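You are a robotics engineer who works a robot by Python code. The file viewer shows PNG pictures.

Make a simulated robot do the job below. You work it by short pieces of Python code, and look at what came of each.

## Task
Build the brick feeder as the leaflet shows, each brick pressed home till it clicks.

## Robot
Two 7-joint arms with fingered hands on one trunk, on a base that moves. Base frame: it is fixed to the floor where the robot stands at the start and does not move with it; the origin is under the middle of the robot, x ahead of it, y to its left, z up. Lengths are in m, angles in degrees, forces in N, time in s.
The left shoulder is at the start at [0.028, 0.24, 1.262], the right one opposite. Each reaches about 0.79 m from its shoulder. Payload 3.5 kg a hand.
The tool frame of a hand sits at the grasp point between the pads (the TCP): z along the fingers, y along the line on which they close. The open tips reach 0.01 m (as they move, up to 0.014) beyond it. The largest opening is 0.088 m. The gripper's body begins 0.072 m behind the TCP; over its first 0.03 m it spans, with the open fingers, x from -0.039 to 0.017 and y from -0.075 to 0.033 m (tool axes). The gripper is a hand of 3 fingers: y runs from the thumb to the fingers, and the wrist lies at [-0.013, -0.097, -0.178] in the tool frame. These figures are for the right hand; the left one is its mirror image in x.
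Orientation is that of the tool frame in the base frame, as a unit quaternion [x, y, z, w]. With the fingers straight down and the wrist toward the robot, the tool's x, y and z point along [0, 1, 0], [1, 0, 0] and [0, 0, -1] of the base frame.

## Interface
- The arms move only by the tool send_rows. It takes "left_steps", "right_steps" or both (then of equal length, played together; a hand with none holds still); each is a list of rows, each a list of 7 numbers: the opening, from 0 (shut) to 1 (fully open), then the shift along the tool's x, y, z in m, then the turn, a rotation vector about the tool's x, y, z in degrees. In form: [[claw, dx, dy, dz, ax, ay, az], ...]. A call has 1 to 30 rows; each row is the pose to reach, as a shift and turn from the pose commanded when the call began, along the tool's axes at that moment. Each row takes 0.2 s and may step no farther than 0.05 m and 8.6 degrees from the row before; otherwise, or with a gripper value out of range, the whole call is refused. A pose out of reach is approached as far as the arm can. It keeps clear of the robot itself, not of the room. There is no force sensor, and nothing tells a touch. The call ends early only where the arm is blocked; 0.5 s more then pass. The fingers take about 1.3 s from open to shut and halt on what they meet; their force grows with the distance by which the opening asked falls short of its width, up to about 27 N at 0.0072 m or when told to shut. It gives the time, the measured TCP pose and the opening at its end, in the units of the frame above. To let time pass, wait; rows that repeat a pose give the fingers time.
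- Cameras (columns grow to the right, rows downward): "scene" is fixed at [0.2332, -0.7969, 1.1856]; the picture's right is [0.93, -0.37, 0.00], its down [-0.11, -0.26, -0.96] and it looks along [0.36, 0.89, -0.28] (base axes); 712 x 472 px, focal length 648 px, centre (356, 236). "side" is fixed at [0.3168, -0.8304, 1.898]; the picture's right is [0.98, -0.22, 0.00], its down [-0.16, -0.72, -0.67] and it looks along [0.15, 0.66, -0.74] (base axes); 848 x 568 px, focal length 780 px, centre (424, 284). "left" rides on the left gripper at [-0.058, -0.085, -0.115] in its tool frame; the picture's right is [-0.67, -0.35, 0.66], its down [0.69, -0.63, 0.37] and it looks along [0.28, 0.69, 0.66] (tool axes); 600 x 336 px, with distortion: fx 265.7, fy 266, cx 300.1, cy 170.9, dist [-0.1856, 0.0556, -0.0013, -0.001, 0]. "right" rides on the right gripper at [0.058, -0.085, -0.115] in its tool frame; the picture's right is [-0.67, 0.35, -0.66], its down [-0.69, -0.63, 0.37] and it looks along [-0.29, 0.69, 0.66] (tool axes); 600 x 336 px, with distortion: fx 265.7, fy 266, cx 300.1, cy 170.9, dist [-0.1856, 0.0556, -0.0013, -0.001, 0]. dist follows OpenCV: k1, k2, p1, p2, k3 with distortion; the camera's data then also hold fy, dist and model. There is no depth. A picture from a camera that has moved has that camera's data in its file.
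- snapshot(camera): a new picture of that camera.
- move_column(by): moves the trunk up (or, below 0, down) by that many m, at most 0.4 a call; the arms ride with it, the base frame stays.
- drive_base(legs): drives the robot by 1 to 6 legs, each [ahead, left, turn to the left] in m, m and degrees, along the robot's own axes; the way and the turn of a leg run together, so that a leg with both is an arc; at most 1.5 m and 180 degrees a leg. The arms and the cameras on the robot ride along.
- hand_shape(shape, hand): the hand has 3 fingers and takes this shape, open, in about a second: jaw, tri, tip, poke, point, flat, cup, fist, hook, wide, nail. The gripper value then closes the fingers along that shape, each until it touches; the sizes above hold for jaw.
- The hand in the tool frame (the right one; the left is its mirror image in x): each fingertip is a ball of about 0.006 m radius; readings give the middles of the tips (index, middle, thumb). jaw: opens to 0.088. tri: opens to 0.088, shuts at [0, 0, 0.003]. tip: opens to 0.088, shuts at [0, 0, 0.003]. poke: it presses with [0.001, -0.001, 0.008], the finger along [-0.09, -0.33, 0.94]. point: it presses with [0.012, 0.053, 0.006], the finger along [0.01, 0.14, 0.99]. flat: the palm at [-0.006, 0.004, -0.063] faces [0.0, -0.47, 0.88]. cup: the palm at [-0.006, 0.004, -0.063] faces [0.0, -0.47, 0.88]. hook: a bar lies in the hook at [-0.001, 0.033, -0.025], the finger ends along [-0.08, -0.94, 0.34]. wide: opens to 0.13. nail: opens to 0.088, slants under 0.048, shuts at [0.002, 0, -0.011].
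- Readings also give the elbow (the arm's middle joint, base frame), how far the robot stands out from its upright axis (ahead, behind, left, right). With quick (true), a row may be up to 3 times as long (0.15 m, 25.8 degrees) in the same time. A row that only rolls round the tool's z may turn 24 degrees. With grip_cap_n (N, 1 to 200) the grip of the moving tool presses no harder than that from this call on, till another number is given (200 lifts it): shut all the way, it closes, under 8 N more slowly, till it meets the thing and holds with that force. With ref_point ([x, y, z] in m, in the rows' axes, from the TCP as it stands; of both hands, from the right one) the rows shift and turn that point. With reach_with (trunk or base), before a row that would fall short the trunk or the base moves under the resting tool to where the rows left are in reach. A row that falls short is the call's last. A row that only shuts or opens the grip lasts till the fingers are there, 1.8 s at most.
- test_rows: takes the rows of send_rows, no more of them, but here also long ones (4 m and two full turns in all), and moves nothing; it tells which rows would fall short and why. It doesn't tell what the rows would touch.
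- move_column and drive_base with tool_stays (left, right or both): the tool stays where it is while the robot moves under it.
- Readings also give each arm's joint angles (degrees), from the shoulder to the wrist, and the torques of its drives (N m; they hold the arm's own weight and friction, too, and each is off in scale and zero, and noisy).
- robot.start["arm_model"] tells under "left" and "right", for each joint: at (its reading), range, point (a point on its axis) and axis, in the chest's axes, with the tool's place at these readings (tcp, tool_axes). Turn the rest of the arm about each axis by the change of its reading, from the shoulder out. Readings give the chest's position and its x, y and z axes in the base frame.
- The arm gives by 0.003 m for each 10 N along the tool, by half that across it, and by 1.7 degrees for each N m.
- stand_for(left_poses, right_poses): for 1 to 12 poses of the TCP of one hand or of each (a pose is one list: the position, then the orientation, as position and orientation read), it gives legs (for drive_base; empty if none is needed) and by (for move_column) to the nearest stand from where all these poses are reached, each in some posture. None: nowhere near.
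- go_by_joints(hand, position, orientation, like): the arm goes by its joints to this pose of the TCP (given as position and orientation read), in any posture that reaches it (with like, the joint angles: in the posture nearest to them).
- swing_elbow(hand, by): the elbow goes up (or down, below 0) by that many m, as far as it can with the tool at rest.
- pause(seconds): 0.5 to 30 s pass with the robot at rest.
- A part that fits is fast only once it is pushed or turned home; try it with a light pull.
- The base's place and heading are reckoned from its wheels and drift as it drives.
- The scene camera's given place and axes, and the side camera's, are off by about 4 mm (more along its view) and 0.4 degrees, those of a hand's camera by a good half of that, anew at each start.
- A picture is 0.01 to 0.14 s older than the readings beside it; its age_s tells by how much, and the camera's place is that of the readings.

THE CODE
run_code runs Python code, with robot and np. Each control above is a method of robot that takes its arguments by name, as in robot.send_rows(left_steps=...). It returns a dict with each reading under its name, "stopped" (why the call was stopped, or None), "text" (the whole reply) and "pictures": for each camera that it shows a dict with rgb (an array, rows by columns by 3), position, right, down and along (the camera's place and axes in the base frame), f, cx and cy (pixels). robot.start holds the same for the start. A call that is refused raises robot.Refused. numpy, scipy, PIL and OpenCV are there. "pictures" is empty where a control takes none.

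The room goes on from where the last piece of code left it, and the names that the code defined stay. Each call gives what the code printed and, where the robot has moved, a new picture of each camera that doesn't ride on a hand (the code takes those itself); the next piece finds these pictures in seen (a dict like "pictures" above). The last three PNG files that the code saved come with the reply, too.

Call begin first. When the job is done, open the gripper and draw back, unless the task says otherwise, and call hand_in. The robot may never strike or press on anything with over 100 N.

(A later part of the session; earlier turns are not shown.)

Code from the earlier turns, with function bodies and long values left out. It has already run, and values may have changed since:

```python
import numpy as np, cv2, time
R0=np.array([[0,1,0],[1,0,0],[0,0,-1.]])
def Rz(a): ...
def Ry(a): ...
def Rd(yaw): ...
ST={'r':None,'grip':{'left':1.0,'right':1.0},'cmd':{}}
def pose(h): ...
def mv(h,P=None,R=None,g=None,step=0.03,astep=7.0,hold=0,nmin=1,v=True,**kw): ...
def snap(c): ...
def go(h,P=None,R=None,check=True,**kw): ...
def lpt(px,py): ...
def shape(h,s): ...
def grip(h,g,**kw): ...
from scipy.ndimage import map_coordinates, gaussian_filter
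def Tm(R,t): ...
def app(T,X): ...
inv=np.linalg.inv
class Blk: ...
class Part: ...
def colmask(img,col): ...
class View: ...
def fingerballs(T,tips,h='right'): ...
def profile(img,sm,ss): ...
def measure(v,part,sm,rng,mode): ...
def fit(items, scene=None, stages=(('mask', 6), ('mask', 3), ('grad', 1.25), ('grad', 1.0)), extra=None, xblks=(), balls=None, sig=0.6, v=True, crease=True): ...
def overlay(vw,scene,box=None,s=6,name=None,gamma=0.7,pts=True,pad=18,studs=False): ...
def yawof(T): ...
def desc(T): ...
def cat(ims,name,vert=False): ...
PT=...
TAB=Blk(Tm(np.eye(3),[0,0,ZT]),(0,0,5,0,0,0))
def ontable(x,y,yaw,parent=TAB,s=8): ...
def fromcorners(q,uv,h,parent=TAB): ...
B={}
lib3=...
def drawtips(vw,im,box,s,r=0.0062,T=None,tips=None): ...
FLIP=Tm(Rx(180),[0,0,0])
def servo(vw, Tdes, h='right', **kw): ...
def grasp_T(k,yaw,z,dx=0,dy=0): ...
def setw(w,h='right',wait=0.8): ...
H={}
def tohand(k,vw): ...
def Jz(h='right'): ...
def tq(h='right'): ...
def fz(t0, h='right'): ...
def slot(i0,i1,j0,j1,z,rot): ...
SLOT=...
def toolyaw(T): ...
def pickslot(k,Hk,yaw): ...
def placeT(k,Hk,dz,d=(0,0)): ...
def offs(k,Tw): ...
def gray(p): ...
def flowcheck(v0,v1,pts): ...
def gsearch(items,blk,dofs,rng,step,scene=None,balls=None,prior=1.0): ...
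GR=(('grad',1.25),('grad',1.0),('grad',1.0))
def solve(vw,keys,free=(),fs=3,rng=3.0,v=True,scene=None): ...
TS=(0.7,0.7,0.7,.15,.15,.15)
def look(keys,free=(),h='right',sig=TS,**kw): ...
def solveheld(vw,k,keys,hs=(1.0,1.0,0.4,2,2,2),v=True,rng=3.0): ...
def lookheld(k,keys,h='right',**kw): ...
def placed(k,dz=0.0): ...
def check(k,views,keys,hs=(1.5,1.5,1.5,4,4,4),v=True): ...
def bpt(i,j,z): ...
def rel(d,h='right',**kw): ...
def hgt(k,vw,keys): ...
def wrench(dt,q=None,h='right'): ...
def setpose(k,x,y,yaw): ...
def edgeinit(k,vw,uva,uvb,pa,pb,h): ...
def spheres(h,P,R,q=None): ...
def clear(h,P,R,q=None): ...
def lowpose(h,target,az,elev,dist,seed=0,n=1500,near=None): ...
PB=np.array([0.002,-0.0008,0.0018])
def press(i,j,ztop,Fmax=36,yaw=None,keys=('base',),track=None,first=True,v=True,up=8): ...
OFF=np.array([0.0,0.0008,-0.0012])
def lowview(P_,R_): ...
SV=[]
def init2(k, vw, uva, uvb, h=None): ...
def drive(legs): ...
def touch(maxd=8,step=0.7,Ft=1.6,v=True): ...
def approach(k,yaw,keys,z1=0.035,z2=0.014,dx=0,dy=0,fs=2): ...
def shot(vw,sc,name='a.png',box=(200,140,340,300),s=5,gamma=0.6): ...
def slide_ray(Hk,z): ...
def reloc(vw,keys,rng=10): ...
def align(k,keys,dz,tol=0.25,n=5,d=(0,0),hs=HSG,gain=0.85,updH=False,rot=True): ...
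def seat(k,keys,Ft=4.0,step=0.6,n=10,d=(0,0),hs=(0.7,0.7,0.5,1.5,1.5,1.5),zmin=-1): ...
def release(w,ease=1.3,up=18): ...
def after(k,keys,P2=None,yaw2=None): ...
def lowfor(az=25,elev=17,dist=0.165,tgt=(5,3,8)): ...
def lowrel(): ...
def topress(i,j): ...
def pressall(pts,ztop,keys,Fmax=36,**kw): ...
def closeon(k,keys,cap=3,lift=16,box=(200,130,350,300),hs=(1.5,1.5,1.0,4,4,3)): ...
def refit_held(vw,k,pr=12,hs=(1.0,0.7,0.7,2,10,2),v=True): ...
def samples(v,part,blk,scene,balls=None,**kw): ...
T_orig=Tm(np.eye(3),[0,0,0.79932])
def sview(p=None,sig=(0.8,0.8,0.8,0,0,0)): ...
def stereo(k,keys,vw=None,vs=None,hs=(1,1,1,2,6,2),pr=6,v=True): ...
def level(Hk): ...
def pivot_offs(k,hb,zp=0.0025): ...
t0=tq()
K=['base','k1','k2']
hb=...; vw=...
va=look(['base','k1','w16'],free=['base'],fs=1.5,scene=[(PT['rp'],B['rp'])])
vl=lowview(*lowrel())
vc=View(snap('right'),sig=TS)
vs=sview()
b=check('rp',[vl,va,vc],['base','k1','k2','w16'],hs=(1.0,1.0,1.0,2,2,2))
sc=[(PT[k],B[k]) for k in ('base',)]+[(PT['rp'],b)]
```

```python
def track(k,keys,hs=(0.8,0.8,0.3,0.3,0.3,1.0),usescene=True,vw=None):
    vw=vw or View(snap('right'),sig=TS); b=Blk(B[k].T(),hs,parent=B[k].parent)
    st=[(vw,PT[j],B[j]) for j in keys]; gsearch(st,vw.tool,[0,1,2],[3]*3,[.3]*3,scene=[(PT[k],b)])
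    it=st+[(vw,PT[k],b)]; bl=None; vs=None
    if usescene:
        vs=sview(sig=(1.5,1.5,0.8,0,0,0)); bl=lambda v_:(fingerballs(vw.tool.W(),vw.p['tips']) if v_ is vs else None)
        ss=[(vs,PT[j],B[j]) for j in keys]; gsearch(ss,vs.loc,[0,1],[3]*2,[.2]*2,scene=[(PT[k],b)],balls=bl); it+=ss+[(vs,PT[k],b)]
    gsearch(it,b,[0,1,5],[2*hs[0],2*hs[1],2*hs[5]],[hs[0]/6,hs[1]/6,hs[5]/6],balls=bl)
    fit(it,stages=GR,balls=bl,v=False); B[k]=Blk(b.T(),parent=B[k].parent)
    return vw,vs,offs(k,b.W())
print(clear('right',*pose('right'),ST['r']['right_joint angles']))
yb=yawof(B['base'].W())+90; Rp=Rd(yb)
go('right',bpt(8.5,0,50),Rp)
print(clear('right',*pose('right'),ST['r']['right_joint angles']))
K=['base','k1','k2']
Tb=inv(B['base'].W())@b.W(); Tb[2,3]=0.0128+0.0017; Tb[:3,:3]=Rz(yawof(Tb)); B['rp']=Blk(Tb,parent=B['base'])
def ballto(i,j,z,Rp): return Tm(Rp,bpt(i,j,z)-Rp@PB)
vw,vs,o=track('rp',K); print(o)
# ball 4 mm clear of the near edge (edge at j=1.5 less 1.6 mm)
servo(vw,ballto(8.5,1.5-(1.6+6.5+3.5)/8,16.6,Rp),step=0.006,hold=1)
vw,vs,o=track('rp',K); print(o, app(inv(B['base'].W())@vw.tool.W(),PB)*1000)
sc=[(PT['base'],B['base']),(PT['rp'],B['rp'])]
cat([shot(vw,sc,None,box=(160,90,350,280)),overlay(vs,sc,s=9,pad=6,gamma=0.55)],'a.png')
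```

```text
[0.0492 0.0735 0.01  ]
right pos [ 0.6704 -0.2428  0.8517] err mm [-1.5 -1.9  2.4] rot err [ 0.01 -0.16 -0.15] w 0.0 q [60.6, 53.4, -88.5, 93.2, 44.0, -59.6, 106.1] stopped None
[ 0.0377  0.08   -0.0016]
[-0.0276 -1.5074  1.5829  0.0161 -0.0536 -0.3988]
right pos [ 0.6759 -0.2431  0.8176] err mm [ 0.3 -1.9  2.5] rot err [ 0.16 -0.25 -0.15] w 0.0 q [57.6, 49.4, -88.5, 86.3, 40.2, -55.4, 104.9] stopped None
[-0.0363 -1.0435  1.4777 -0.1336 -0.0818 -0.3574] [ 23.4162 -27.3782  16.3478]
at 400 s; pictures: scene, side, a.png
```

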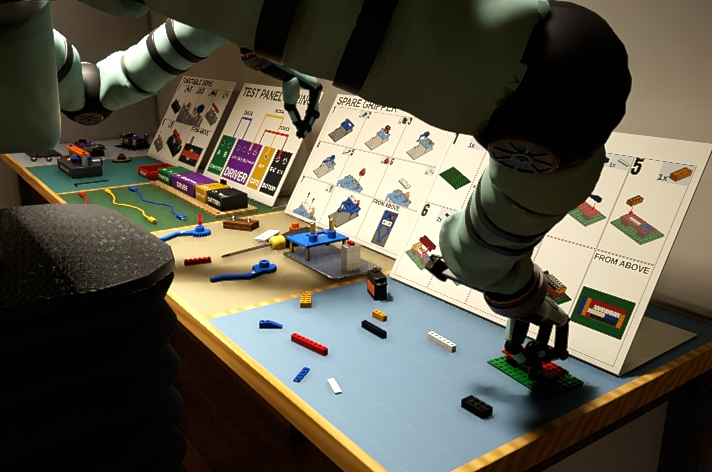

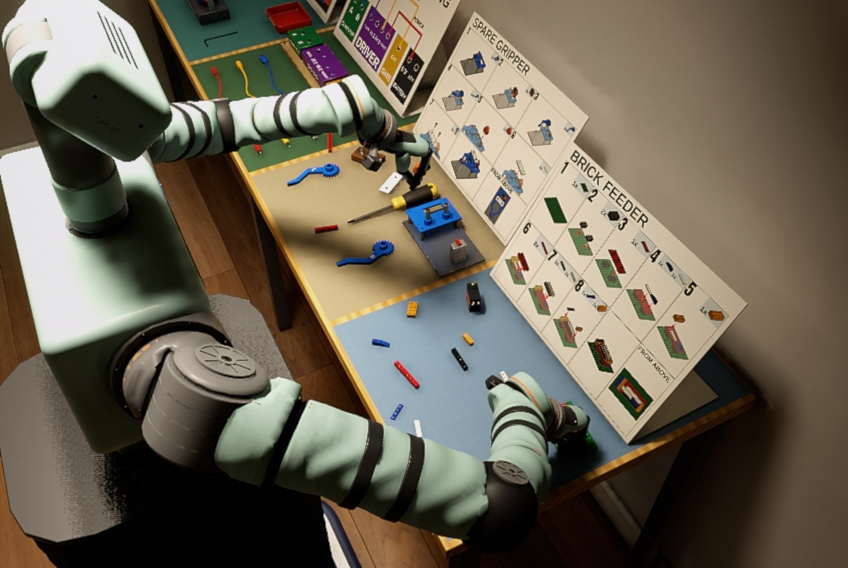

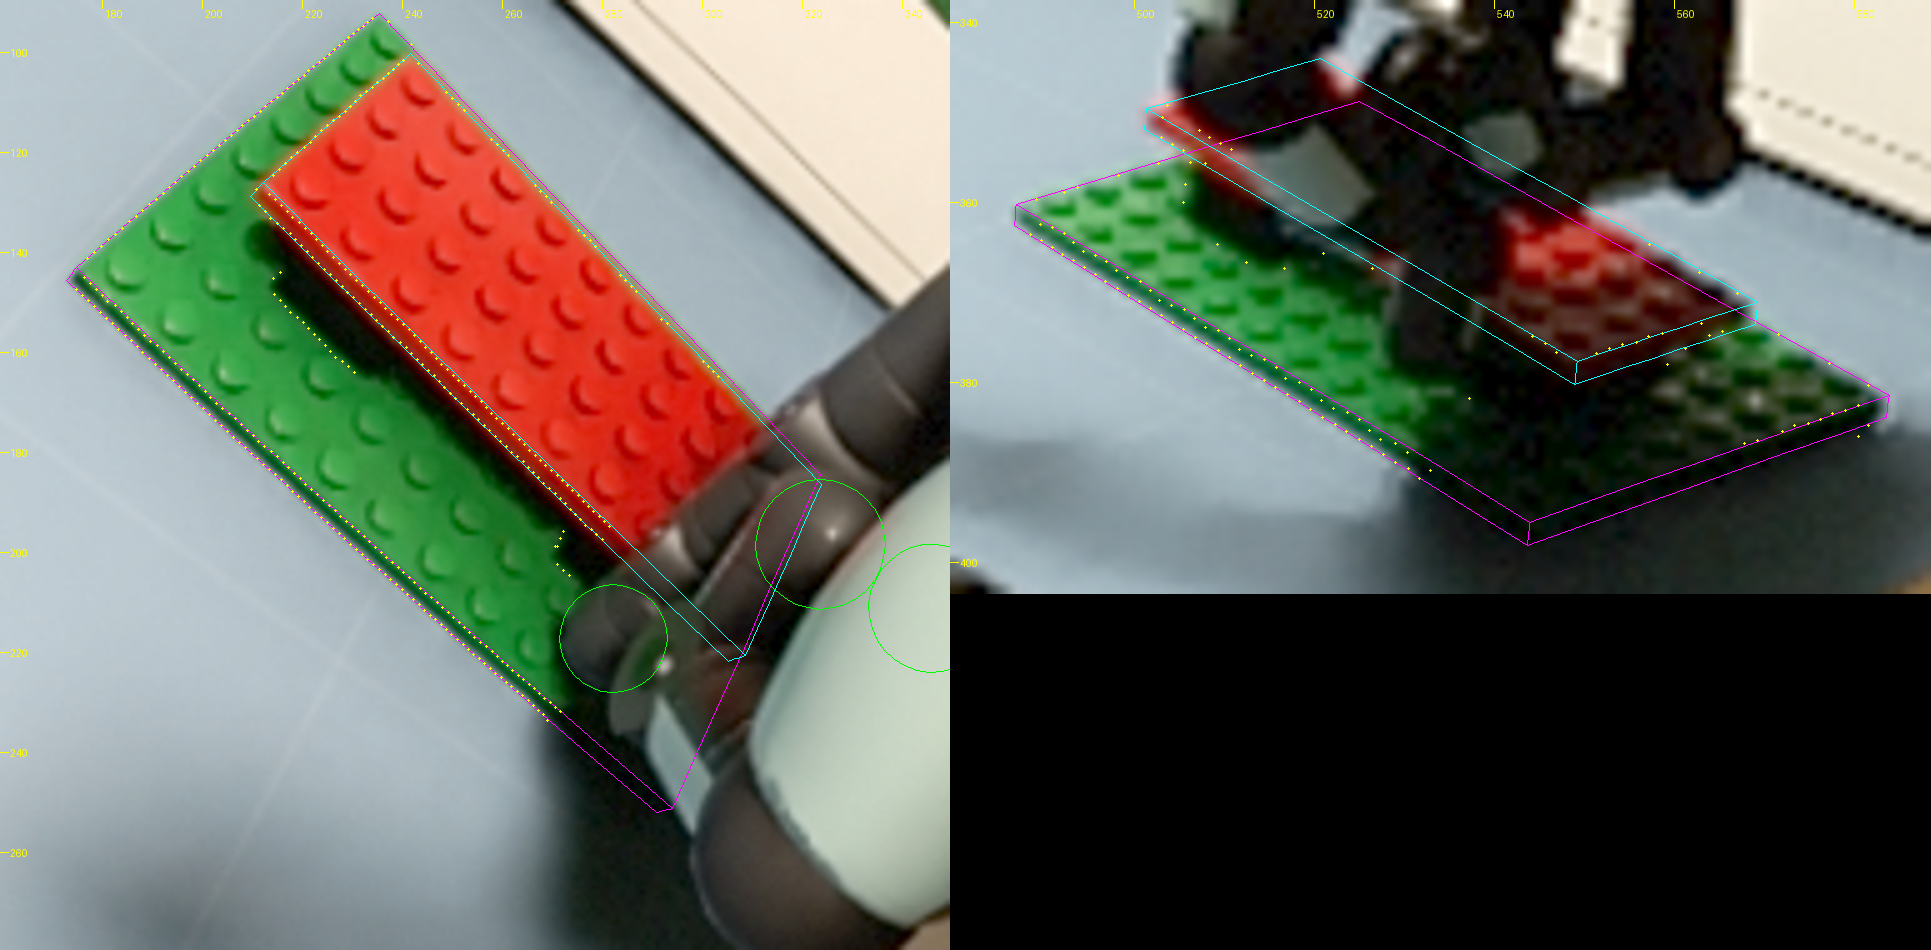

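```python
def ycc(img): return cv2.cvtColor(img.astype(np.uint8),cv2.COLOR_RGB2YCrCb).astype(float)
def edgeprof(vw,k,keys,ss=np.arange(-5,5.01,0.5)):
    sm=samples(vw,PT[k],B[k],[(PT[j],B[j]) for j in keys]); pr=profile(ycc(vw.p['rgb']),sm,ss)
    for e in np.unique(sm['eid']):
        m=sm['eid']==e
        if m.sum()<12: continue
        P=np.median(pr[m],0); print(k,'edge',e,'sil' if sm['sil'][m][0] else 'crease','n',m.sum(),'normal',np.round(sm['n'][m].mean(0),1))
        for c,nm in enumerate('Y Cr Cb'.split()): print('  ',nm,np.round(P[:,c]).astype(int))
T_now=TAB.T0.copy(); TAB.T0=T_orig.copy()
edgeprof(SV[0],'r1',['r1'])
TAB.T0=T_now
edgeprof(vw,'rp',['rp'])
```

```text
r1 edge 0 sil n 49 normal [-0.8  0.7]
   Y [ 53  45  45  45  44  42  38  40  60  97 142 173 183 182 180 181 183 185 186 189 191]
   Cr [192 184 179 175 172 170 166 161 153 145 137 130 125 122 120 119 119 119 119 119 119]
   Cb [105 109 111 113 114 115 116 118 122 125 128 131 133 135 135 135 136 136 136 136 136]
r1 edge 6 crease n 51 normal [-0.8  0.7]
   Y [ 98 100 102 101  99  97  95  97 102 104  92  68  51  45  45  45  44  41  38  43  65]
   Cr [231 228 225 225 226 228 229 228 224 220 211 200 191 183 177 174 172 169 165 159 152]
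   Cb [ 87  89  90  90  90  89  89  89  91  94  97 102 106 110 112 113 114 115 117 119 122]
r1 edge 7 sil n 50 normal [ 0.8 -0.7]
   Y [ 99  99  99  98  97  95  92  93 110 143 178 199 206 203 202 201 202 203 204 204 205]
   Cr [226 226 230 233 235 235 231 223 211 193 174 155 140 129 123 120 118 118 118 118 118]
   Cb [ 90  90  89  88  87  87  89  93  99 107 115 122 128 132 135 136 136 136 136 136 136]
rp edge 0 sil n 66 normal [-0.7  0.7]
   Y [76 77 76 70 58 46 39 38 39 36 28 18  9  4  2  2  2  2  2  3  4]
   Cr [221 219 215 209 202 195 188 182 176 168 160 151 143 136 132 130 128 127 127 127 126]
   Cb [ 92  93  94  96  99 102 105 107 109 112 115 119 123 126 127 127 127 127 127 127 126]
rp edge 6 crease n 65 normal [-0.7  0.7]
   Y [76 75 70 64 61 67 70 75 78 77 71 59 47 40 38 39 37 29 19 10  5]
   Cr [223 221 219 217 216 218 220 221 220 216 210 203 196 189 183 177 170 162 153 144 137]
   Cb [ 91  92  93  95  95  94  93  92  93  94  96  99 102 105 107 109 111 114 118 122 125]
rp edge 7 sil n 29 normal [ 0.7 -0.7]
   Y [ 77  75  75  78  81  84  84  85  91 100 105 108 114 128 140 147 147 145 144 143 143]
   Cr [221 221 222 223 223 222 218 210 197 180 161 143 130 121 117 116 116 117 117 117 118]
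   Cb [ 92  92  92  91  90  89  89  89  90  93  98 104 112 119 126 131 134 135 136 136 136]
rp edge 11 sil n 24 normal [-0.7 -0.8]
   Y [88 88 85 84 85 89 90 91 94 97 98 90 79 70 69 70 71 74 77 77 80]
   Cr [226 226 226 226 226 226 222 216 205 188 168 147 128 113 103  97  95  93  91  91  91]
   Cb [ 89  89  89  89  89  89  89  89  89  90  92  95  98 101 103 104 104 104 103 103 102]
at 400 s; pictures: none, as the robot has not moved
```

```python
def measure(v,part,sm,rng,mode):
    ds=0.125; ss=np.arange(-rng-2.5,rng+2.5+1e-6,ds); n=len(sm['uv']); ar=np.arange(n)
    m=profile(v.mask(part.col),sm,ss)[...,0]; mid=np.abs(ss)<=rng
    if mode=='mask':
        k=np.r_[np.ones(12),0,-np.ones(12)]/12
        g=np.array([np.correlate(x,k,'same') for x in m]); g[:,~mid]=0; g*=np.exp(-0.5*(ss/(1.5*rng))**2)
        i=g.argmax(1); w=np.clip(g[ar,i]*1.5-0.3,0,1)*sm['sil']; return ss[i],w
    if not hasattr(v,'y'):
        v.y=ycc(v.p['rgb']); v.y[...,0]=((v.y[...,0]+8)/255.)**1.8
    c=profile(v.y,sm,ss); lev=np.maximum(c[:,mid,0].mean(1),1e-4)
    c[...,0]*=(255/1.8*lev**(1/1.8-1))[:,None]*1.5; c[...,1:]*=0.9
    g=np.zeros(c.shape[:2]); g[:,4:-4]=np.linalg.norm(c[:,8:]-c[:,:-8],axis=2)
    g=gaussian_filter(g,(0,1.5)); g2=g.copy(); g2[:,~mid]=0; i=g2.argmax(1)
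    pk=(g[ar,i]>=g[ar,i-1])&(g[ar,i]>=g[ar,i+1])
    off=np.arange(-8,9); gg=g[ar[:,None],i[:,None]+off]; gg=np.maximum(gg-0.6*g[ar,i][:,None],0)
    s=ss[i]+ds*(gg*off).sum(1)/(gg.sum(1)+1e-9)
    w=np.clip((g[ar,i]-7)/25,0,1)*pk*(np.maximum(m[ar,i-10],m[ar,i-18])>0.4)*np.where(sm['sil'],1,0.7)
    return s,w
b=check('rp',[vl,va,vc],['base','k1','k2','w16'],hs=(1.0,1.0,1.0,2,2,2))
vw,vs,o=track('rp',K); print(o)
Rb=B['base'].W()[:3,:3]
for i in range(14):
    rel(Rb@np.array([0,0.9 if i<2 else 0.4,0]),hold=2)
    vw,vs,o=track('rp',K); e2=o[1]+24*np.radians(o[5]); e1=o[1]-24*np.radians(o[5])
    print(np.round(o,2),'at k1 %.2f at k2 %.2f'%(e1,e2),np.round(app(inv(B['base'].W())@vw.tool.W(),PB)*1000,1),np.round(vs.loc.x[:2],1))
    if e2>-0.25: break
```

```text
ri175/base n=296 mad=0.19 mean=+0.02; ri175/k1 n=16 mad=0.18 mean=-0.18; ri175/k2 n=17 mad=0.17 mean=-0.16; ri174/base n=215 mad=0.07 mean=+0.05; ri174/k1 n=21 mad=0.10 mean=+0.06; ri174/w16 n=165 mad=0.09 mean=-0.03; ri176/base n=184 mad=0.08 mean=+0.00; ri176/k1 n=11 mad=0.16 mean=+0.05; ri176/k2 n=12 mad=0.18 mean=+0.18; ri176/w16 n=55 mad=0.16 mean=-0.10; ri175/rp n=210 mad=0.35 mean=-0.01; ri174/rp n=172 mad=0.14 mean=+0.00; ri176/rp n=158 mad=0.18 mean=-0.06
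rp offs [-0.07 -1.42  1.78  0.76 -0.15 -0.63] sd [0.07 0.08 0.09 0.19 0.12 0.15]
[-0.4083 -1.2276  1.3311 -0.1785 -0.0335 -0.3009]
[-0.45 -1.18  1.2  -0.28  0.01 -0.29] at k1 -1.06 at k2 -1.30 [ 23.4 -26.5  16.7] [ 0. -0.]
[-0.46 -1.11  1.12 -0.3   0.07 -0.29] at k1 -0.99 at k2 -1.23 [ 23.3 -25.5  16.2] [ 0.1 -0. ]
[-0.48 -1.05  1.04 -0.32  0.11 -0.23] at k1 -0.95 at k2 -1.15 [ 23.3 -25.5  16.2] [0. 0.]
[-0.52 -0.78  1.03 -0.19  0.09  0.14] at k1 -0.84 at k2 -0.72 [ 24.2 -25.1  15.8] [ 0.1 -0.1]
[-0.62 -0.27  1.06 -0.2  -0.08  1.06] at k1 -0.72 at k2 0.17 [ 24.  -24.   16.5] [ 0. -0.]
at 403 s; pictures: scene, side
```

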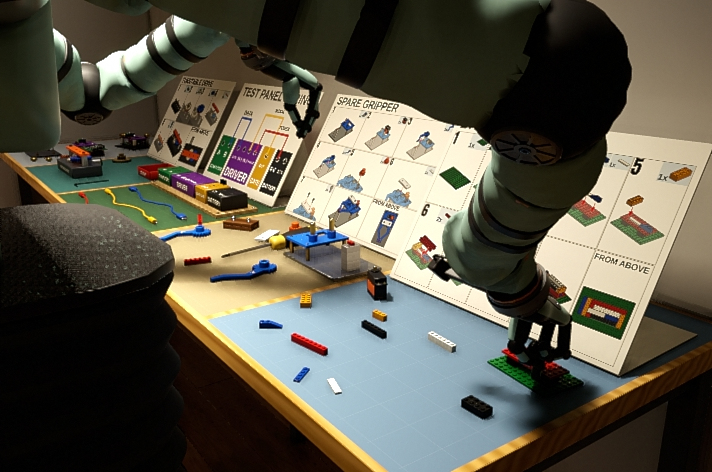

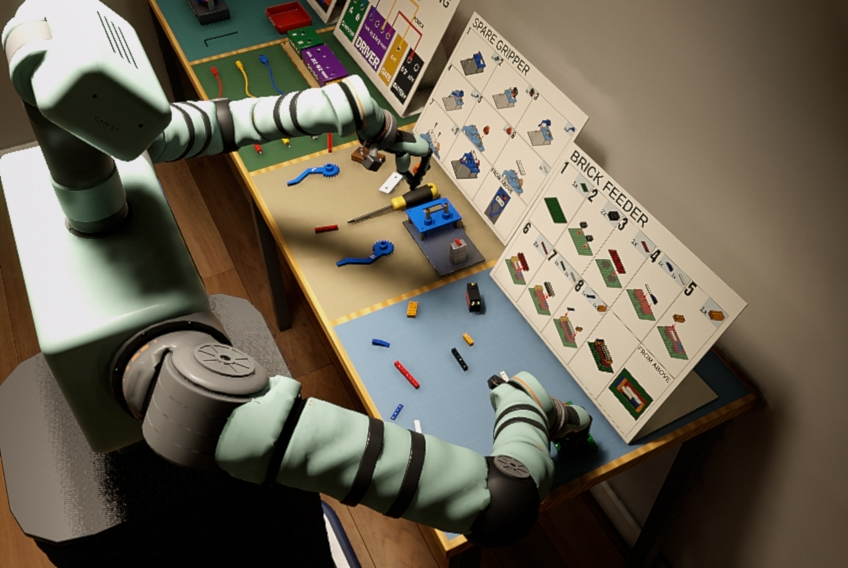

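```python
def flat(k,z):
    T=B[k].T(); T[2,3]=SLOT[k][2,3]+z*1e-3; T[:3,:3]=Rz(yawof(T)); B[k]=Blk(T,parent=B['base'])
def trk(k,keys,z=1.7,**kw):
    flat(k,z); return track(k,keys,hs=(0.8,0.8,0.05,0.05,0.05,1.0),**kw)
rel(Rb@np.array([0,-4,0]),hold=1)
vw,vs,o=trk('rp',K); print(np.round(o,2))
servo(vw,ballto(3.0,1.5-(1.4+6.5+2.5)/8,16.5,Rp),step=0.01,hold=2,v=False)
for i in range(12):
    vw,vs,o=trk('rp',K); e2=o[1]+24*np.radians(o[5]); e1=o[1]-24*np.radians(o[5])
    print(np.round(o,2),'at k1 %.2f at k2 %.2f'%(e1,e2),np.round(app(inv(B['base'].W())@vw.tool.W(),PB)*1000,1),np.round(vs.loc.x[:2],1))
    if e1>-0.3: break
    rel(Rb@np.array([0,0.7 if i<1 else 0.4,0]),hold=2)
sc=[(PT['base'],B['base']),(PT['rp'],B['rp'])]
cat([shot(vw,sc,None,box=(190,130,350,300)),overlay(vs,sc,s=9,pad=6,gamma=0.55)],'a.png')
```

```text
[-0.62 -0.79  1.69 -0.   -0.    1.16]
[-0.46 -1.13  1.69 -0.    0.    0.59] at k1 -1.37 at k2 -0.88 [-19.7 -26.8  15.8] [-0.  -0.2]
[-0.46 -1.09  1.69 -0.    0.    0.46] at k1 -1.28 at k2 -0.90 [-19.7 -26.2  16.8] [-0.1 -0.2]
[-0.56 -1.23  1.69 -0.    0.    0.47] at k1 -1.43 at k2 -1.03 [-19.3 -25.   15.8] [-0.1 -0.1]
[-0.52 -1.25  1.69 -0.    0.    0.5 ] at k1 -1.46 at k2 -1.04 [-19.5 -25.   15.6] [-0.1 -0.1]
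[-0.46 -1.25  1.69 -0.   -0.    0.45] at k1 -1.44 at k2 -1.07 [-19.5 -25.   15.7] [-0.1 -0.1]
[-0.56 -1.22  1.69 -0.   -0.    0.47] at k1 -1.42 at k2 -1.03 [-19.6 -24.4  16.2] [-0.1 -0.1]
[-0.49 -1.11  1.69 -0.    0.    0.15] at k1 -1.17 at k2 -1.05 [-18.9 -24.4  17.1] [-0.1 -0.1]
[-0.47 -1.14  1.69 -0.   -0.    0.13] at k1 -1.20 at k2 -1.09 [-18.9 -24.3  16.9] [-0.1 -0.1]
[-0.09 -0.65  1.7  -0.    0.   -0.37] at k1 -0.50 at k2 -0.81 [-18.1 -23.4  15.6] [-0.  -0.2]
[ 0.08 -0.68  1.71  0.   -0.   -0.7 ] at k1 -0.38 at k2 -0.97 [-18.9 -23.5  16.5] [ 0.  -0.2]
[ 0.45 -0.88  1.7  -0.   -0.   -1.08] at k1 -0.43 at k2 -1.33 [-18.8 -23.   16.7] [-0.5 -0.2]
[ 0.5  -1.    1.7  -0.   -0.   -1.34] at k1 -0.43 at k2 -1.56 [-18.8 -23.2  16.3] [-1.2 -0.1]
at 414 s; pictures: scene, side, a.png
```

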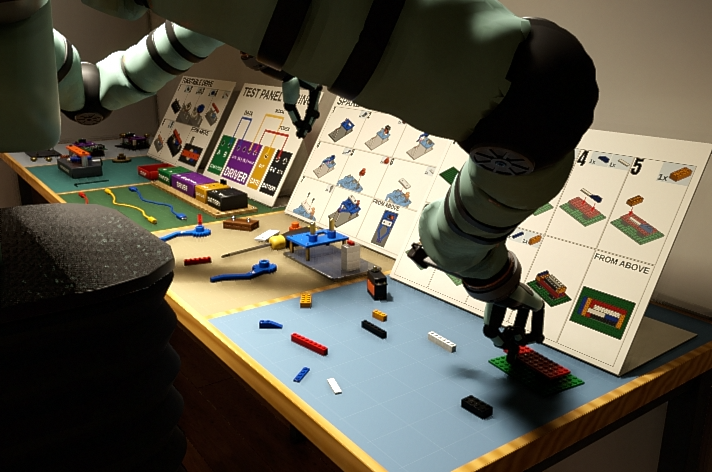

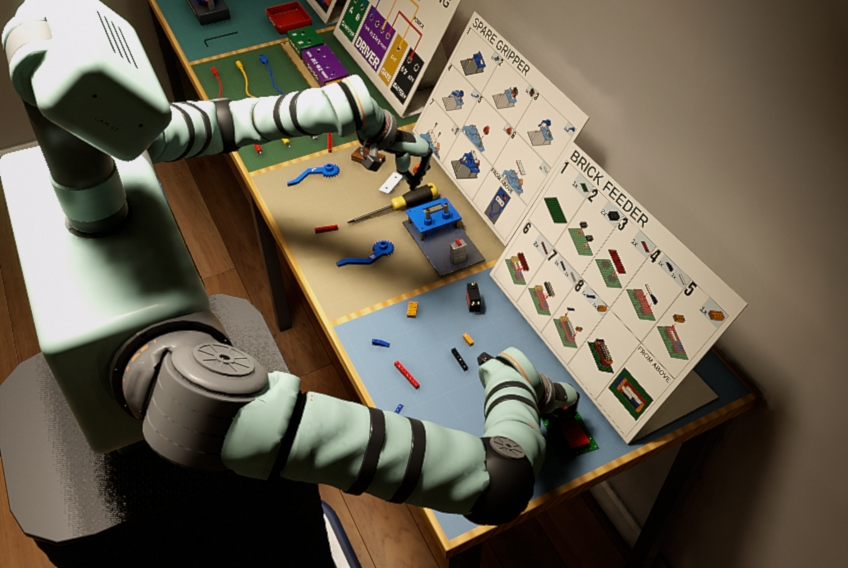

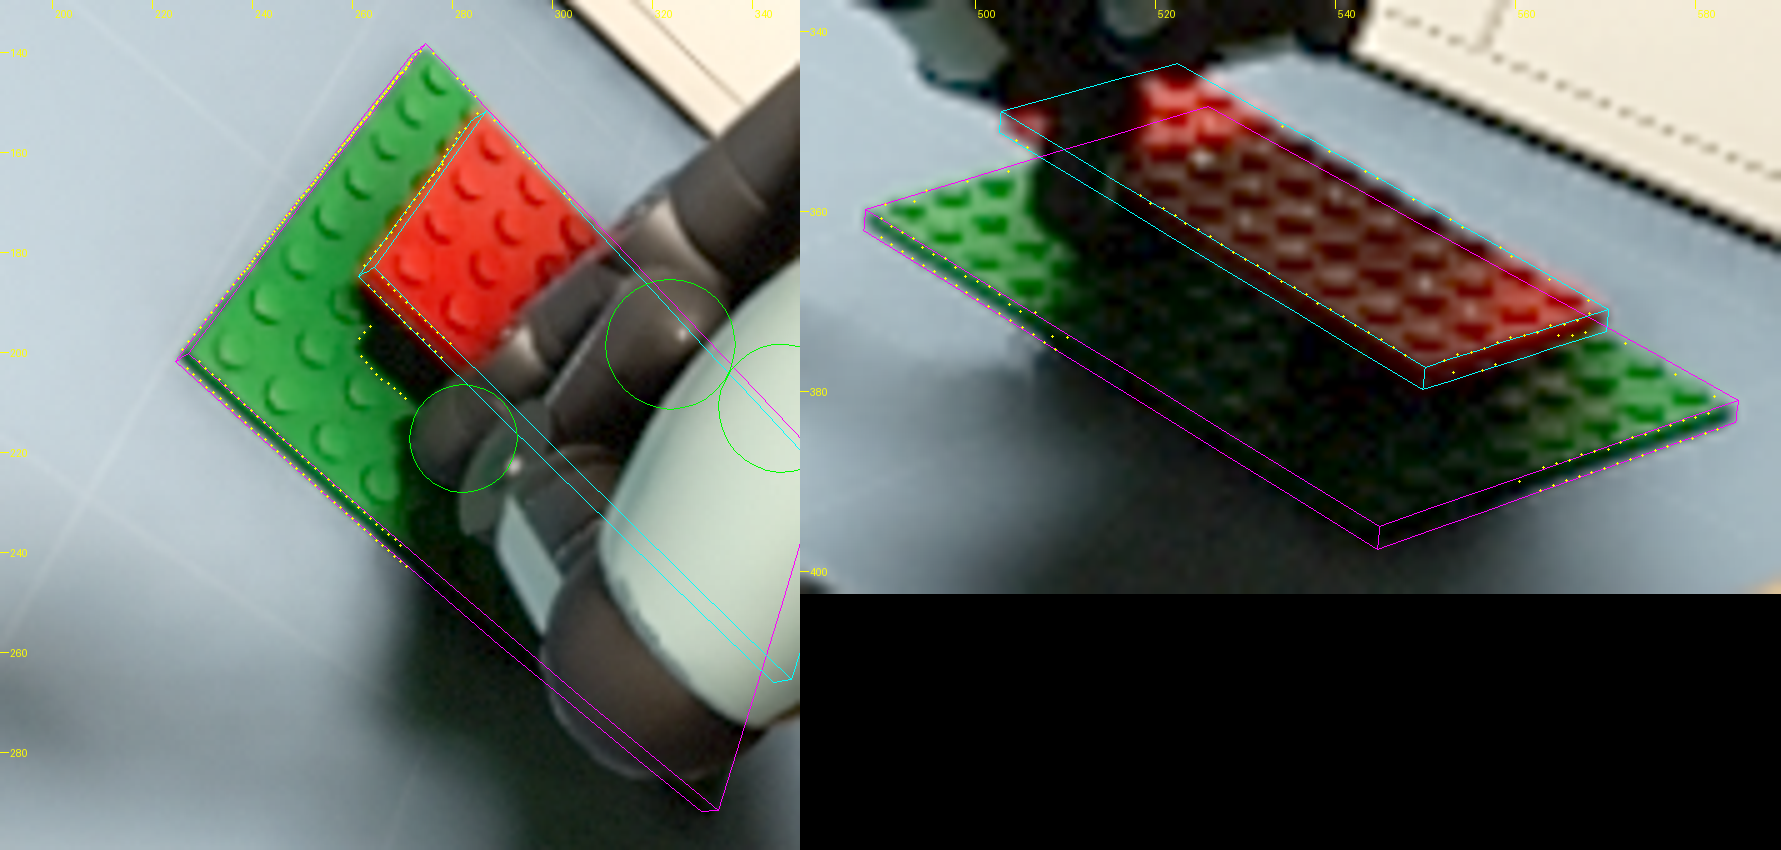

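```python
def inspect(k,keys,land=('w16','k24'),hs=(1.0,1.0,1.0,2,2,2),yaw3=60,low=True,show=True,zt=50):
    yb=yawof(B['base'].W())+90
    c=B[k].W()[:3,3].copy(); c0=B['base'].W()[:3,3]
    p=ST['cmd']['right'][0]; zs=c0[2]+zt*1e-3+0.012
    if p[2]<zs: go('right',[p[0],p[1],zs],step=0.01,v=False)
    go('right',np.r_[c0[:2],zs]+Rd(yb)@np.array([-0.04,-0.01,0]),Rd(yb),hold=2,v=False)
    va=look(list(keys)+list(land),free=['base'],fs=2,v=False,scene=[(PT[k],B[k])]); views=[va]
    go('right',np.r_[c0[:2],zs]+Rd(yb+yaw3)@np.array([-0.025,-0.025,0]),Rd(yb+yaw3),hold=2,v=False)
    views.append(View(snap('right'),sig=TS))
    if low: views.append(lowview(*lowrel()))
    b=check(k,views,list(keys)+list(land),hs=hs,v=False); print('base',desc(B['base'].W()))
    if show: cat([overlay(v_,[(PT[k],b)],s=6,pad=12) for v_ in views],'a.png')
    inspect.views=views; return b
rel(Rb@np.array([0,-4,0]),hold=1)
flat('rp',1.5); T=B['rp'].T(); T[:2,3]=SLOT['rp'][:2,3]+[0,-0.0005]; T[:3,:3]=SLOT['rp'][:3,:3]; B['rp']=Blk(T,parent=B['base'])
b=inspect('rp',K)
```

```text
rp offs [-0.1  -0.08  1.82  1.18 -0.34 -0.24] sd [0.07 0.07 0.07 0.18 0.12 0.13]
base xyz mm [ 697.24 -212.17  799.32] rpy [  0.     0.   -81.46]
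at 426 s; pictures: scene, side, a.png
```

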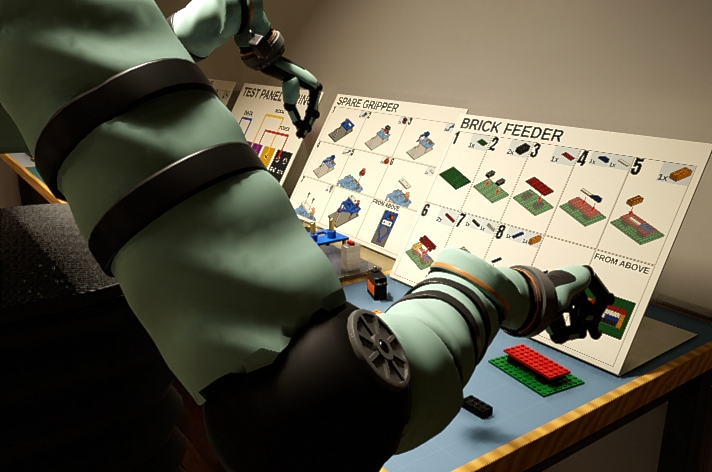

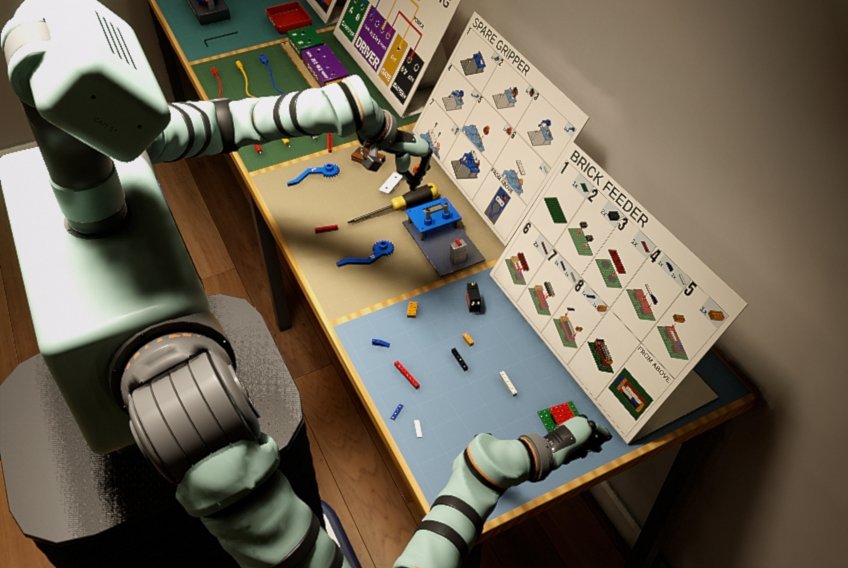

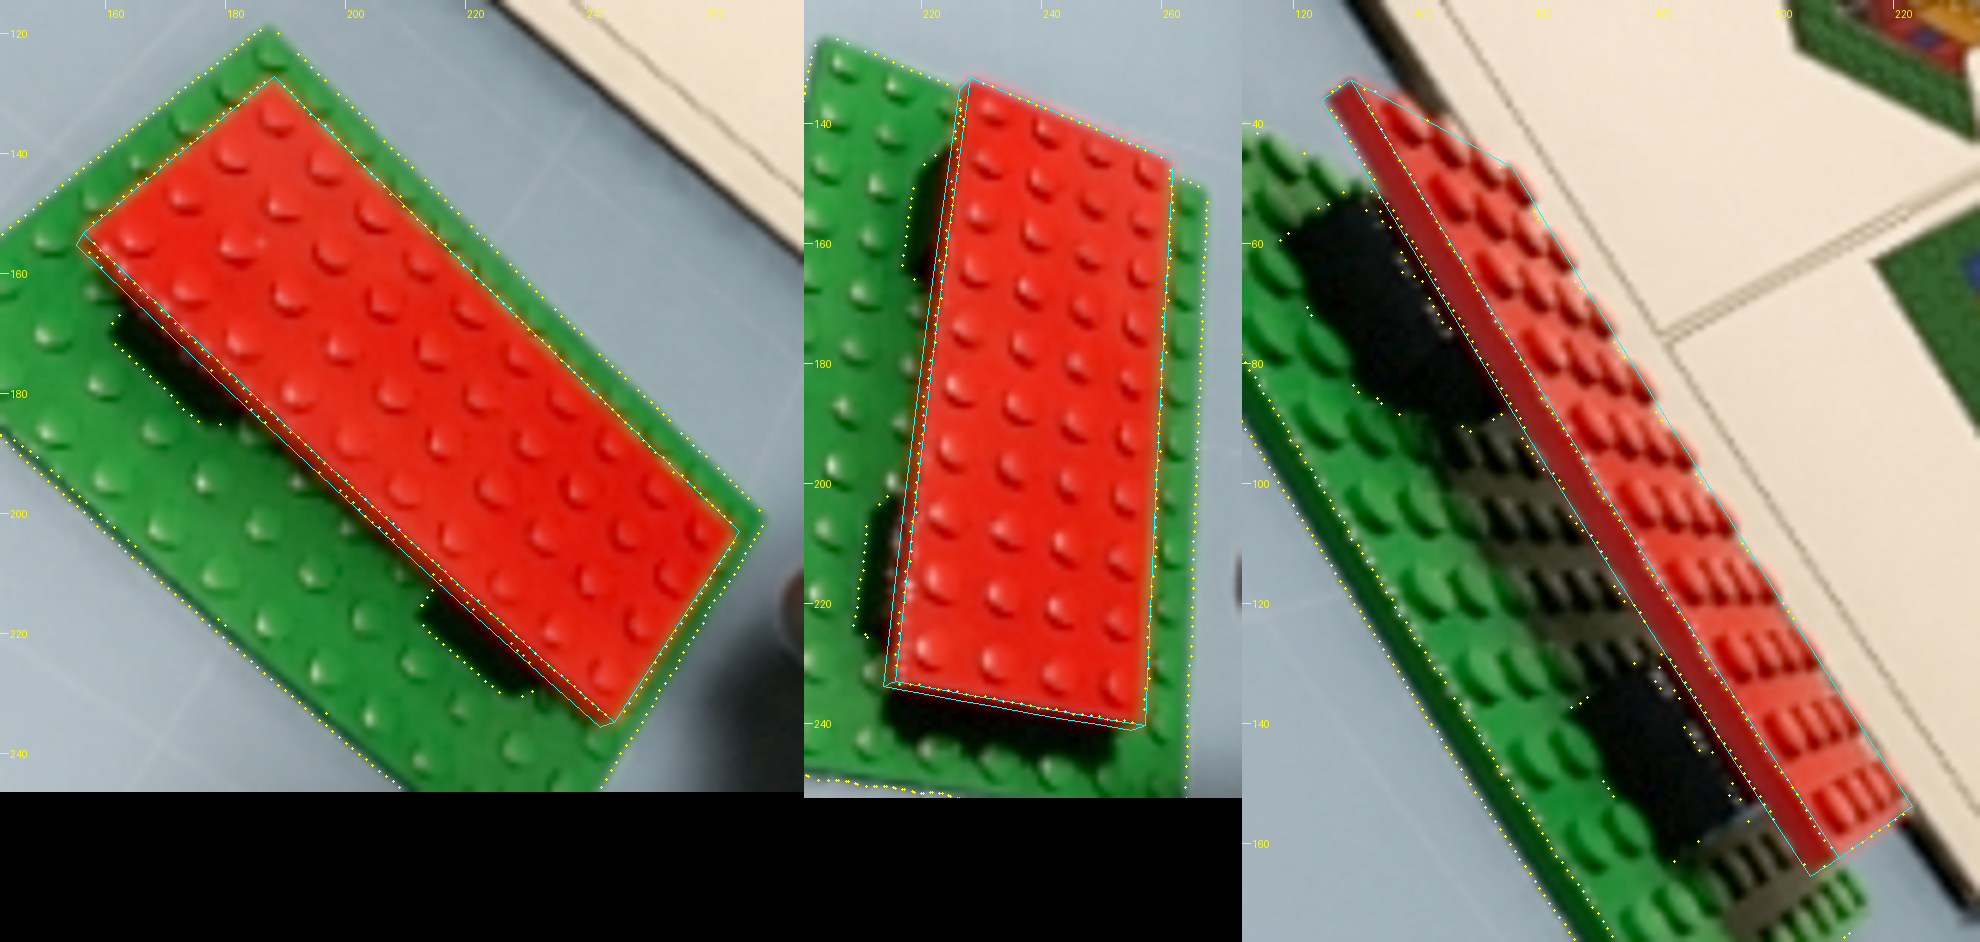

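```python
def press(i,j,ztop,Fmax=36,yaw=None,keys=('base',),pitch=12,v=True,up=8):
    yaw=yawof(B['base'].W())+90 if yaw is None else yaw
    Rp=Rz(yaw)@Ry(-pitch)@R0; tgt=bpt(i,j,ztop+6.0)
    Td=Tm(Rp,tgt-Rp@PB+[0,0,0.007])
    go('right',Td[:3,3]+OFF,Rp,step=0.015,hold=1,v=False)
    vw=look(list(keys),v=False)
    Td[2,3]-=0.003; servo(vw,Td,hold=2,v=False)
    vw=look(list(keys),v=False); Td[2,3]-=0.001; e=np.linalg.norm((vw.tool.W()-Td)[:2,3])
    servo(vw,Td,hold=2,v=False)
    t0=tq(); z0=ST['cmd']['right'][0][2]; log=[]; F=0
    while F<Fmax-1.0:
        dz=float(np.clip((Fmax-F)/1.9,1.0,4.0)); r=rel([0,0,-dz],step=0.001,hold=1); F=fz(t0)
        log.append((float(round((z0-ST['cmd']['right'][0][2])*1000,1)),round(F,1),round(r['right_position'][2]*1000,1)))
        if r['stopped'] or z0-ST['cmd']['right'][0][2]>0.005+Fmax/1300 or r['right_fingertips'][0][2]<-0.003: break
    press.loaded=View(snap('right'),sig=(2,2,2,.3,.3,.3))
    if v: print('press',i,j,log,np.round(wrench(tq()-t0),1),r['right_fingertips'][0])
    while ST['cmd']['right'][0][2]<z0-1e-5:
        left=(z0-ST['cmd']['right'][0][2])*1000
        r=rel([0,0,min(left,3.0 if left>13 else 1.5)],step=0.0005 if left<=13 else 0.00075,hold=1)
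    rel([0,0,up],step=0.005,hold=1)
def pressall(pts,ztop,keys,land=('w16','k24'),Fmax=36,**kw):
    for n,p in enumerate(pts):
        press(p[0],p[1],ztop,Fmax=p[2] if len(p)>2 else Fmax,keys=keys,**kw)
        vw=look(list(keys)+list(land),free=['base'],fs=3,v=False); print('  base',desc(B['base'].W()))
    return vw
B['rp']=Blk(Tm(np.eye(3),[0,0,0.0007])@SLOT['rp'],parent=B['base'])
topress(2.5,3)
vw=pressall([(2.5,3,14),(8.5,3,42),(2.5,3,42)],17.7,K)
placed('rp',0.3)
b=inspect('rp',K)
```

```text
press 2.5 3 [(4.0, 5.9, 826.2), (8.0, 11.5, 824.8), (9.3, 10.8, 824.6), (11.0, 15.2, 825.4)] [-2.8 -0.7 16.7] [0.0016, 0.0012, 0.0039]
  base xyz mm [ 698.53 -213.25  799.32] rpy [  0.     0.   -80.74]
press 8.5 3 [(4.0, 4.4, 826.1), (8.0, 11.0, 825.0), (12.0, 17.3, 822.9), (16.0, 23.4, 822.8), (20.0, 30.4, 822.7), (24.0, 38.7, 824.8), (25.7, 42.2, 824.5)] [-1.7 -6.1 46.3] [0.0016, 0.0005, 0.0031]
  base xyz mm [ 697.36 -213.17  799.32] rpy [  0.     0.   -79.89]
STOPPED stopped in row 5 (right hand): the arm was blocked; the commanded pose is now the measured one
right pos [ 0.694  -0.1876  0.8209] err mm [ 1.2  2.6 24.4] rot err [1.31 0.14 0.41] w 0.0 q [28.3, 27.5, -39.3, 81.9, 14.3, -60.9, 74.9] stopped stopped in row 5 (right hand): the arm was blocked; the commanded pose is now the measured one
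press 2.5 3 [(4.0, 3.8, 823.7), (8.0, 12.3, 824.2), (12.0, 22.8, 822.8), (16.0, 26.5, 822.6), (20.0, 31.4, 823.4), (24.0, 34.7, 823.1), (3.5, 10.0, 820.9)] [-3.2 -0.4 11.5] [-0.0012, 0.0193, 0.0053]
  base xyz mm [ 695.45 -210.23  799.32] rpy [  0.     0.   -84.93]
rp offs [-0.08  0.03  0.33  1.43 -0.21 -0.07] sd [0.07 0.06 0.07 0.18 0.11 0.12]
base xyz mm [ 695.82 -210.71  799.32] rpy [  0.     0.   -84.82]
at 498 s; pictures: scene, side, a.png
```

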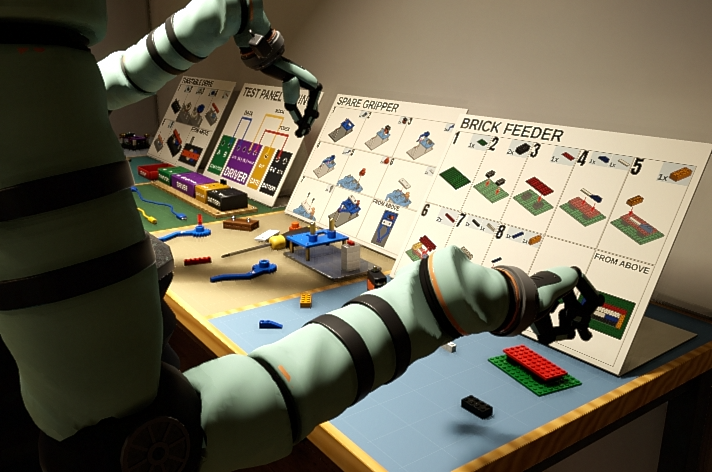

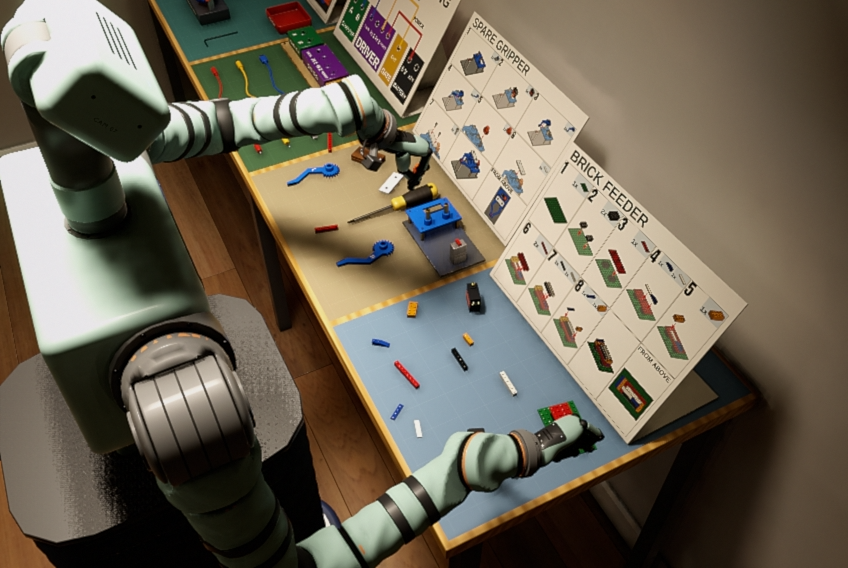

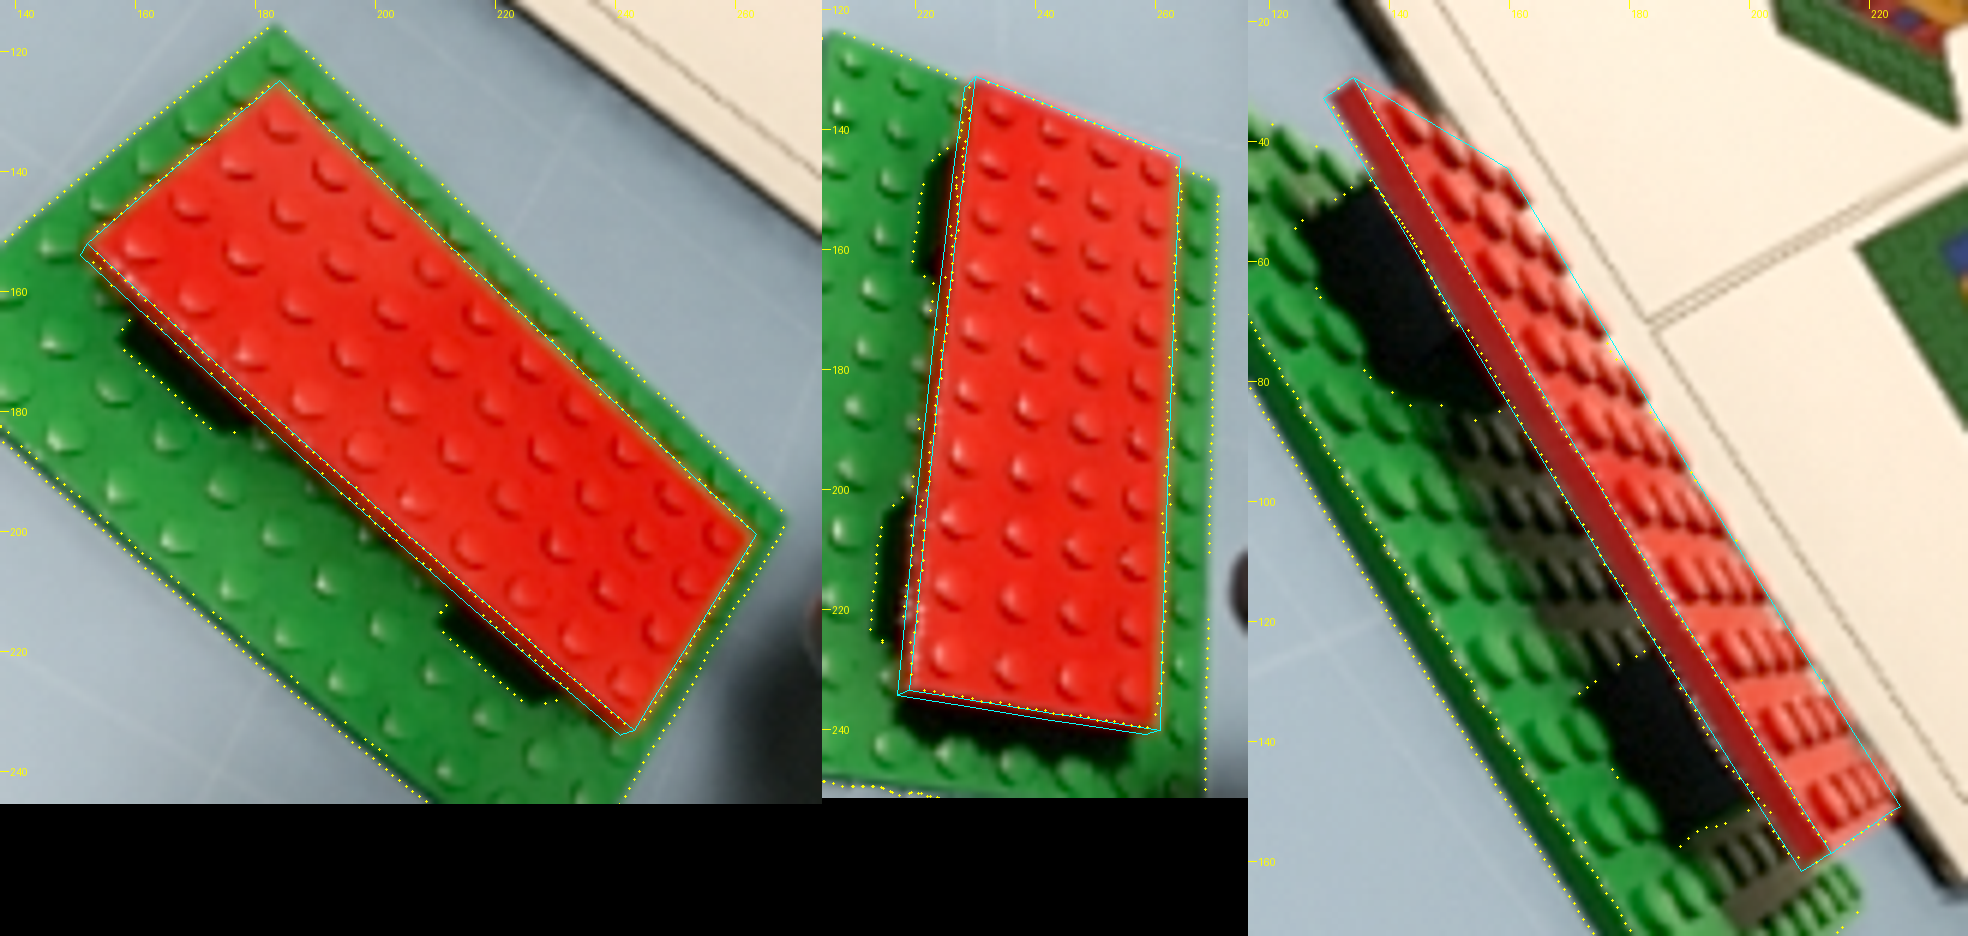

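```python
import inspect as _insp
def press(i,j,ztop,Fmax=35,yaw=None,keys=('base',),pitch=5,v=True,up=8,maxdepth=0.0235):
    yaw=yawof(B['base'].W())+90 if yaw is None else yaw
    Rp=Rz(yaw)@Ry(-pitch)@R0; tgt=bpt(i,j,ztop+6.0)
    Td=Tm(Rp,tgt-Rp@PB+[0,0,0.007])
    go('right',Td[:3,3]+OFF,Rp,step=0.015,hold=1,v=False)
    vw=look(list(keys),v=False)
    Td[2,3]-=0.003; servo(vw,Td,hold=2,v=False)
    vw=look(list(keys),v=False); Td[2,3]-=0.001
    servo(vw,Td,hold=2,v=False)
    t0=tq(); z0=ST['cmd']['right'][0][2]; log=[]; F=0; gap=0
    g0=ST['r']['right_position'][2]-z0
    while F<Fmax-1.0:
        dz=float(min(np.clip((Fmax-F)/1.9,1.0,4.0),(0.0215-gap)*1000))
        if dz<0.5: break
        r=rel([0,0,-dz],step=0.001,hold=1); F=fz(t0); gap=r['right_position'][2]-ST['cmd']['right'][0][2]
        log.append((float(round((z0-ST['cmd']['right'][0][2])*1000,1)),round(F,1),round(r['right_position'][2]*1000,1)))
        tp=r['right_fingertips'][0]
        if r['stopped'] or z0-ST['cmd']['right'][0][2]>0.028 or tp[2]<-0.003 or abs(tp[1])>0.006: break
    press.loaded=View(snap('right'),sig=(2,2,2,.3,.3,.3))
    if v: print('press',i,j,log,np.round(wrench(tq()-t0),1),r['right_fingertips'][0])
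    while ST['cmd']['right'][0][2]<z0-1e-5:
        left=(z0-ST['cmd']['right'][0][2])*1000
        r=rel([0,0,min(left,3.0 if left>13 else 1.5)],step=0.0005 if left<=13 else 0.00075,hold=1)
    rel([0,0,up],step=0.005,hold=1)
_s=lib3[lib3.index('def samples'):lib3.index('def profile')].replace("ok&=~part.hits(c,X,body=False)","ok&=~part.hits(c,X,body=False,m=0.0009)").replace('def samples','def _samples'); exec(_s)
V_before=inspect.views
placed('rp',0.1)
b=check('rp',[View(v_.p,sig=tuple(v_.tool.sig)) for v_ in V_before],K+['w16','k24'],hs=(1,1,1,2,2,2),v=False)
topress(2.5,4)
vw=pressall([(2.5,3.8,35),(8.5,3.8,35)],17.7,K+['rp'])
b=inspect('rp',K)
```

```text
rp offs [-0.1   0.01  0.35  1.47 -0.19 -0.05] sd [0.07 0.06 0.08 0.22 0.11 0.13]
press 2.5 3.8 [(4.0, 2.6, 825.9), (8.0, 7.9, 825.2), (12.0, 16.8, 824.5), (16.0, 23.2, 824.8), (20.0, 31.4, 823.7), (21.9, 33.2, 823.7), (22.9, 35.4, 822.6)] [-0.8 -4.1 37.9] [0.0024, 0.0004, 0.0013]
  base xyz mm [ 697.55 -210.99  799.32] rpy [  0.     0.   -84.55]
press 8.5 3.8 [(4.0, 4.2, 824.2), (8.0, 10.9, 825.6), (12.0, 14.6, 822.1)] [ 3.4 -0.  12.8] [0.004, -0.0075, -0.0008]
  base xyz mm [ 697.38 -210.42  799.32] rpy [  0.     0.   -83.46]
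rp offs [-0.1  -0.03  0.39  1.33 -0.11 -0.12] sd [0.07 0.06 0.08 0.22 0.12 0.12]
base xyz mm [ 694.76 -210.81  799.32] rpy [  0.     0.   -83.12]
at 552 s; pictures: scene, side, a.png
```

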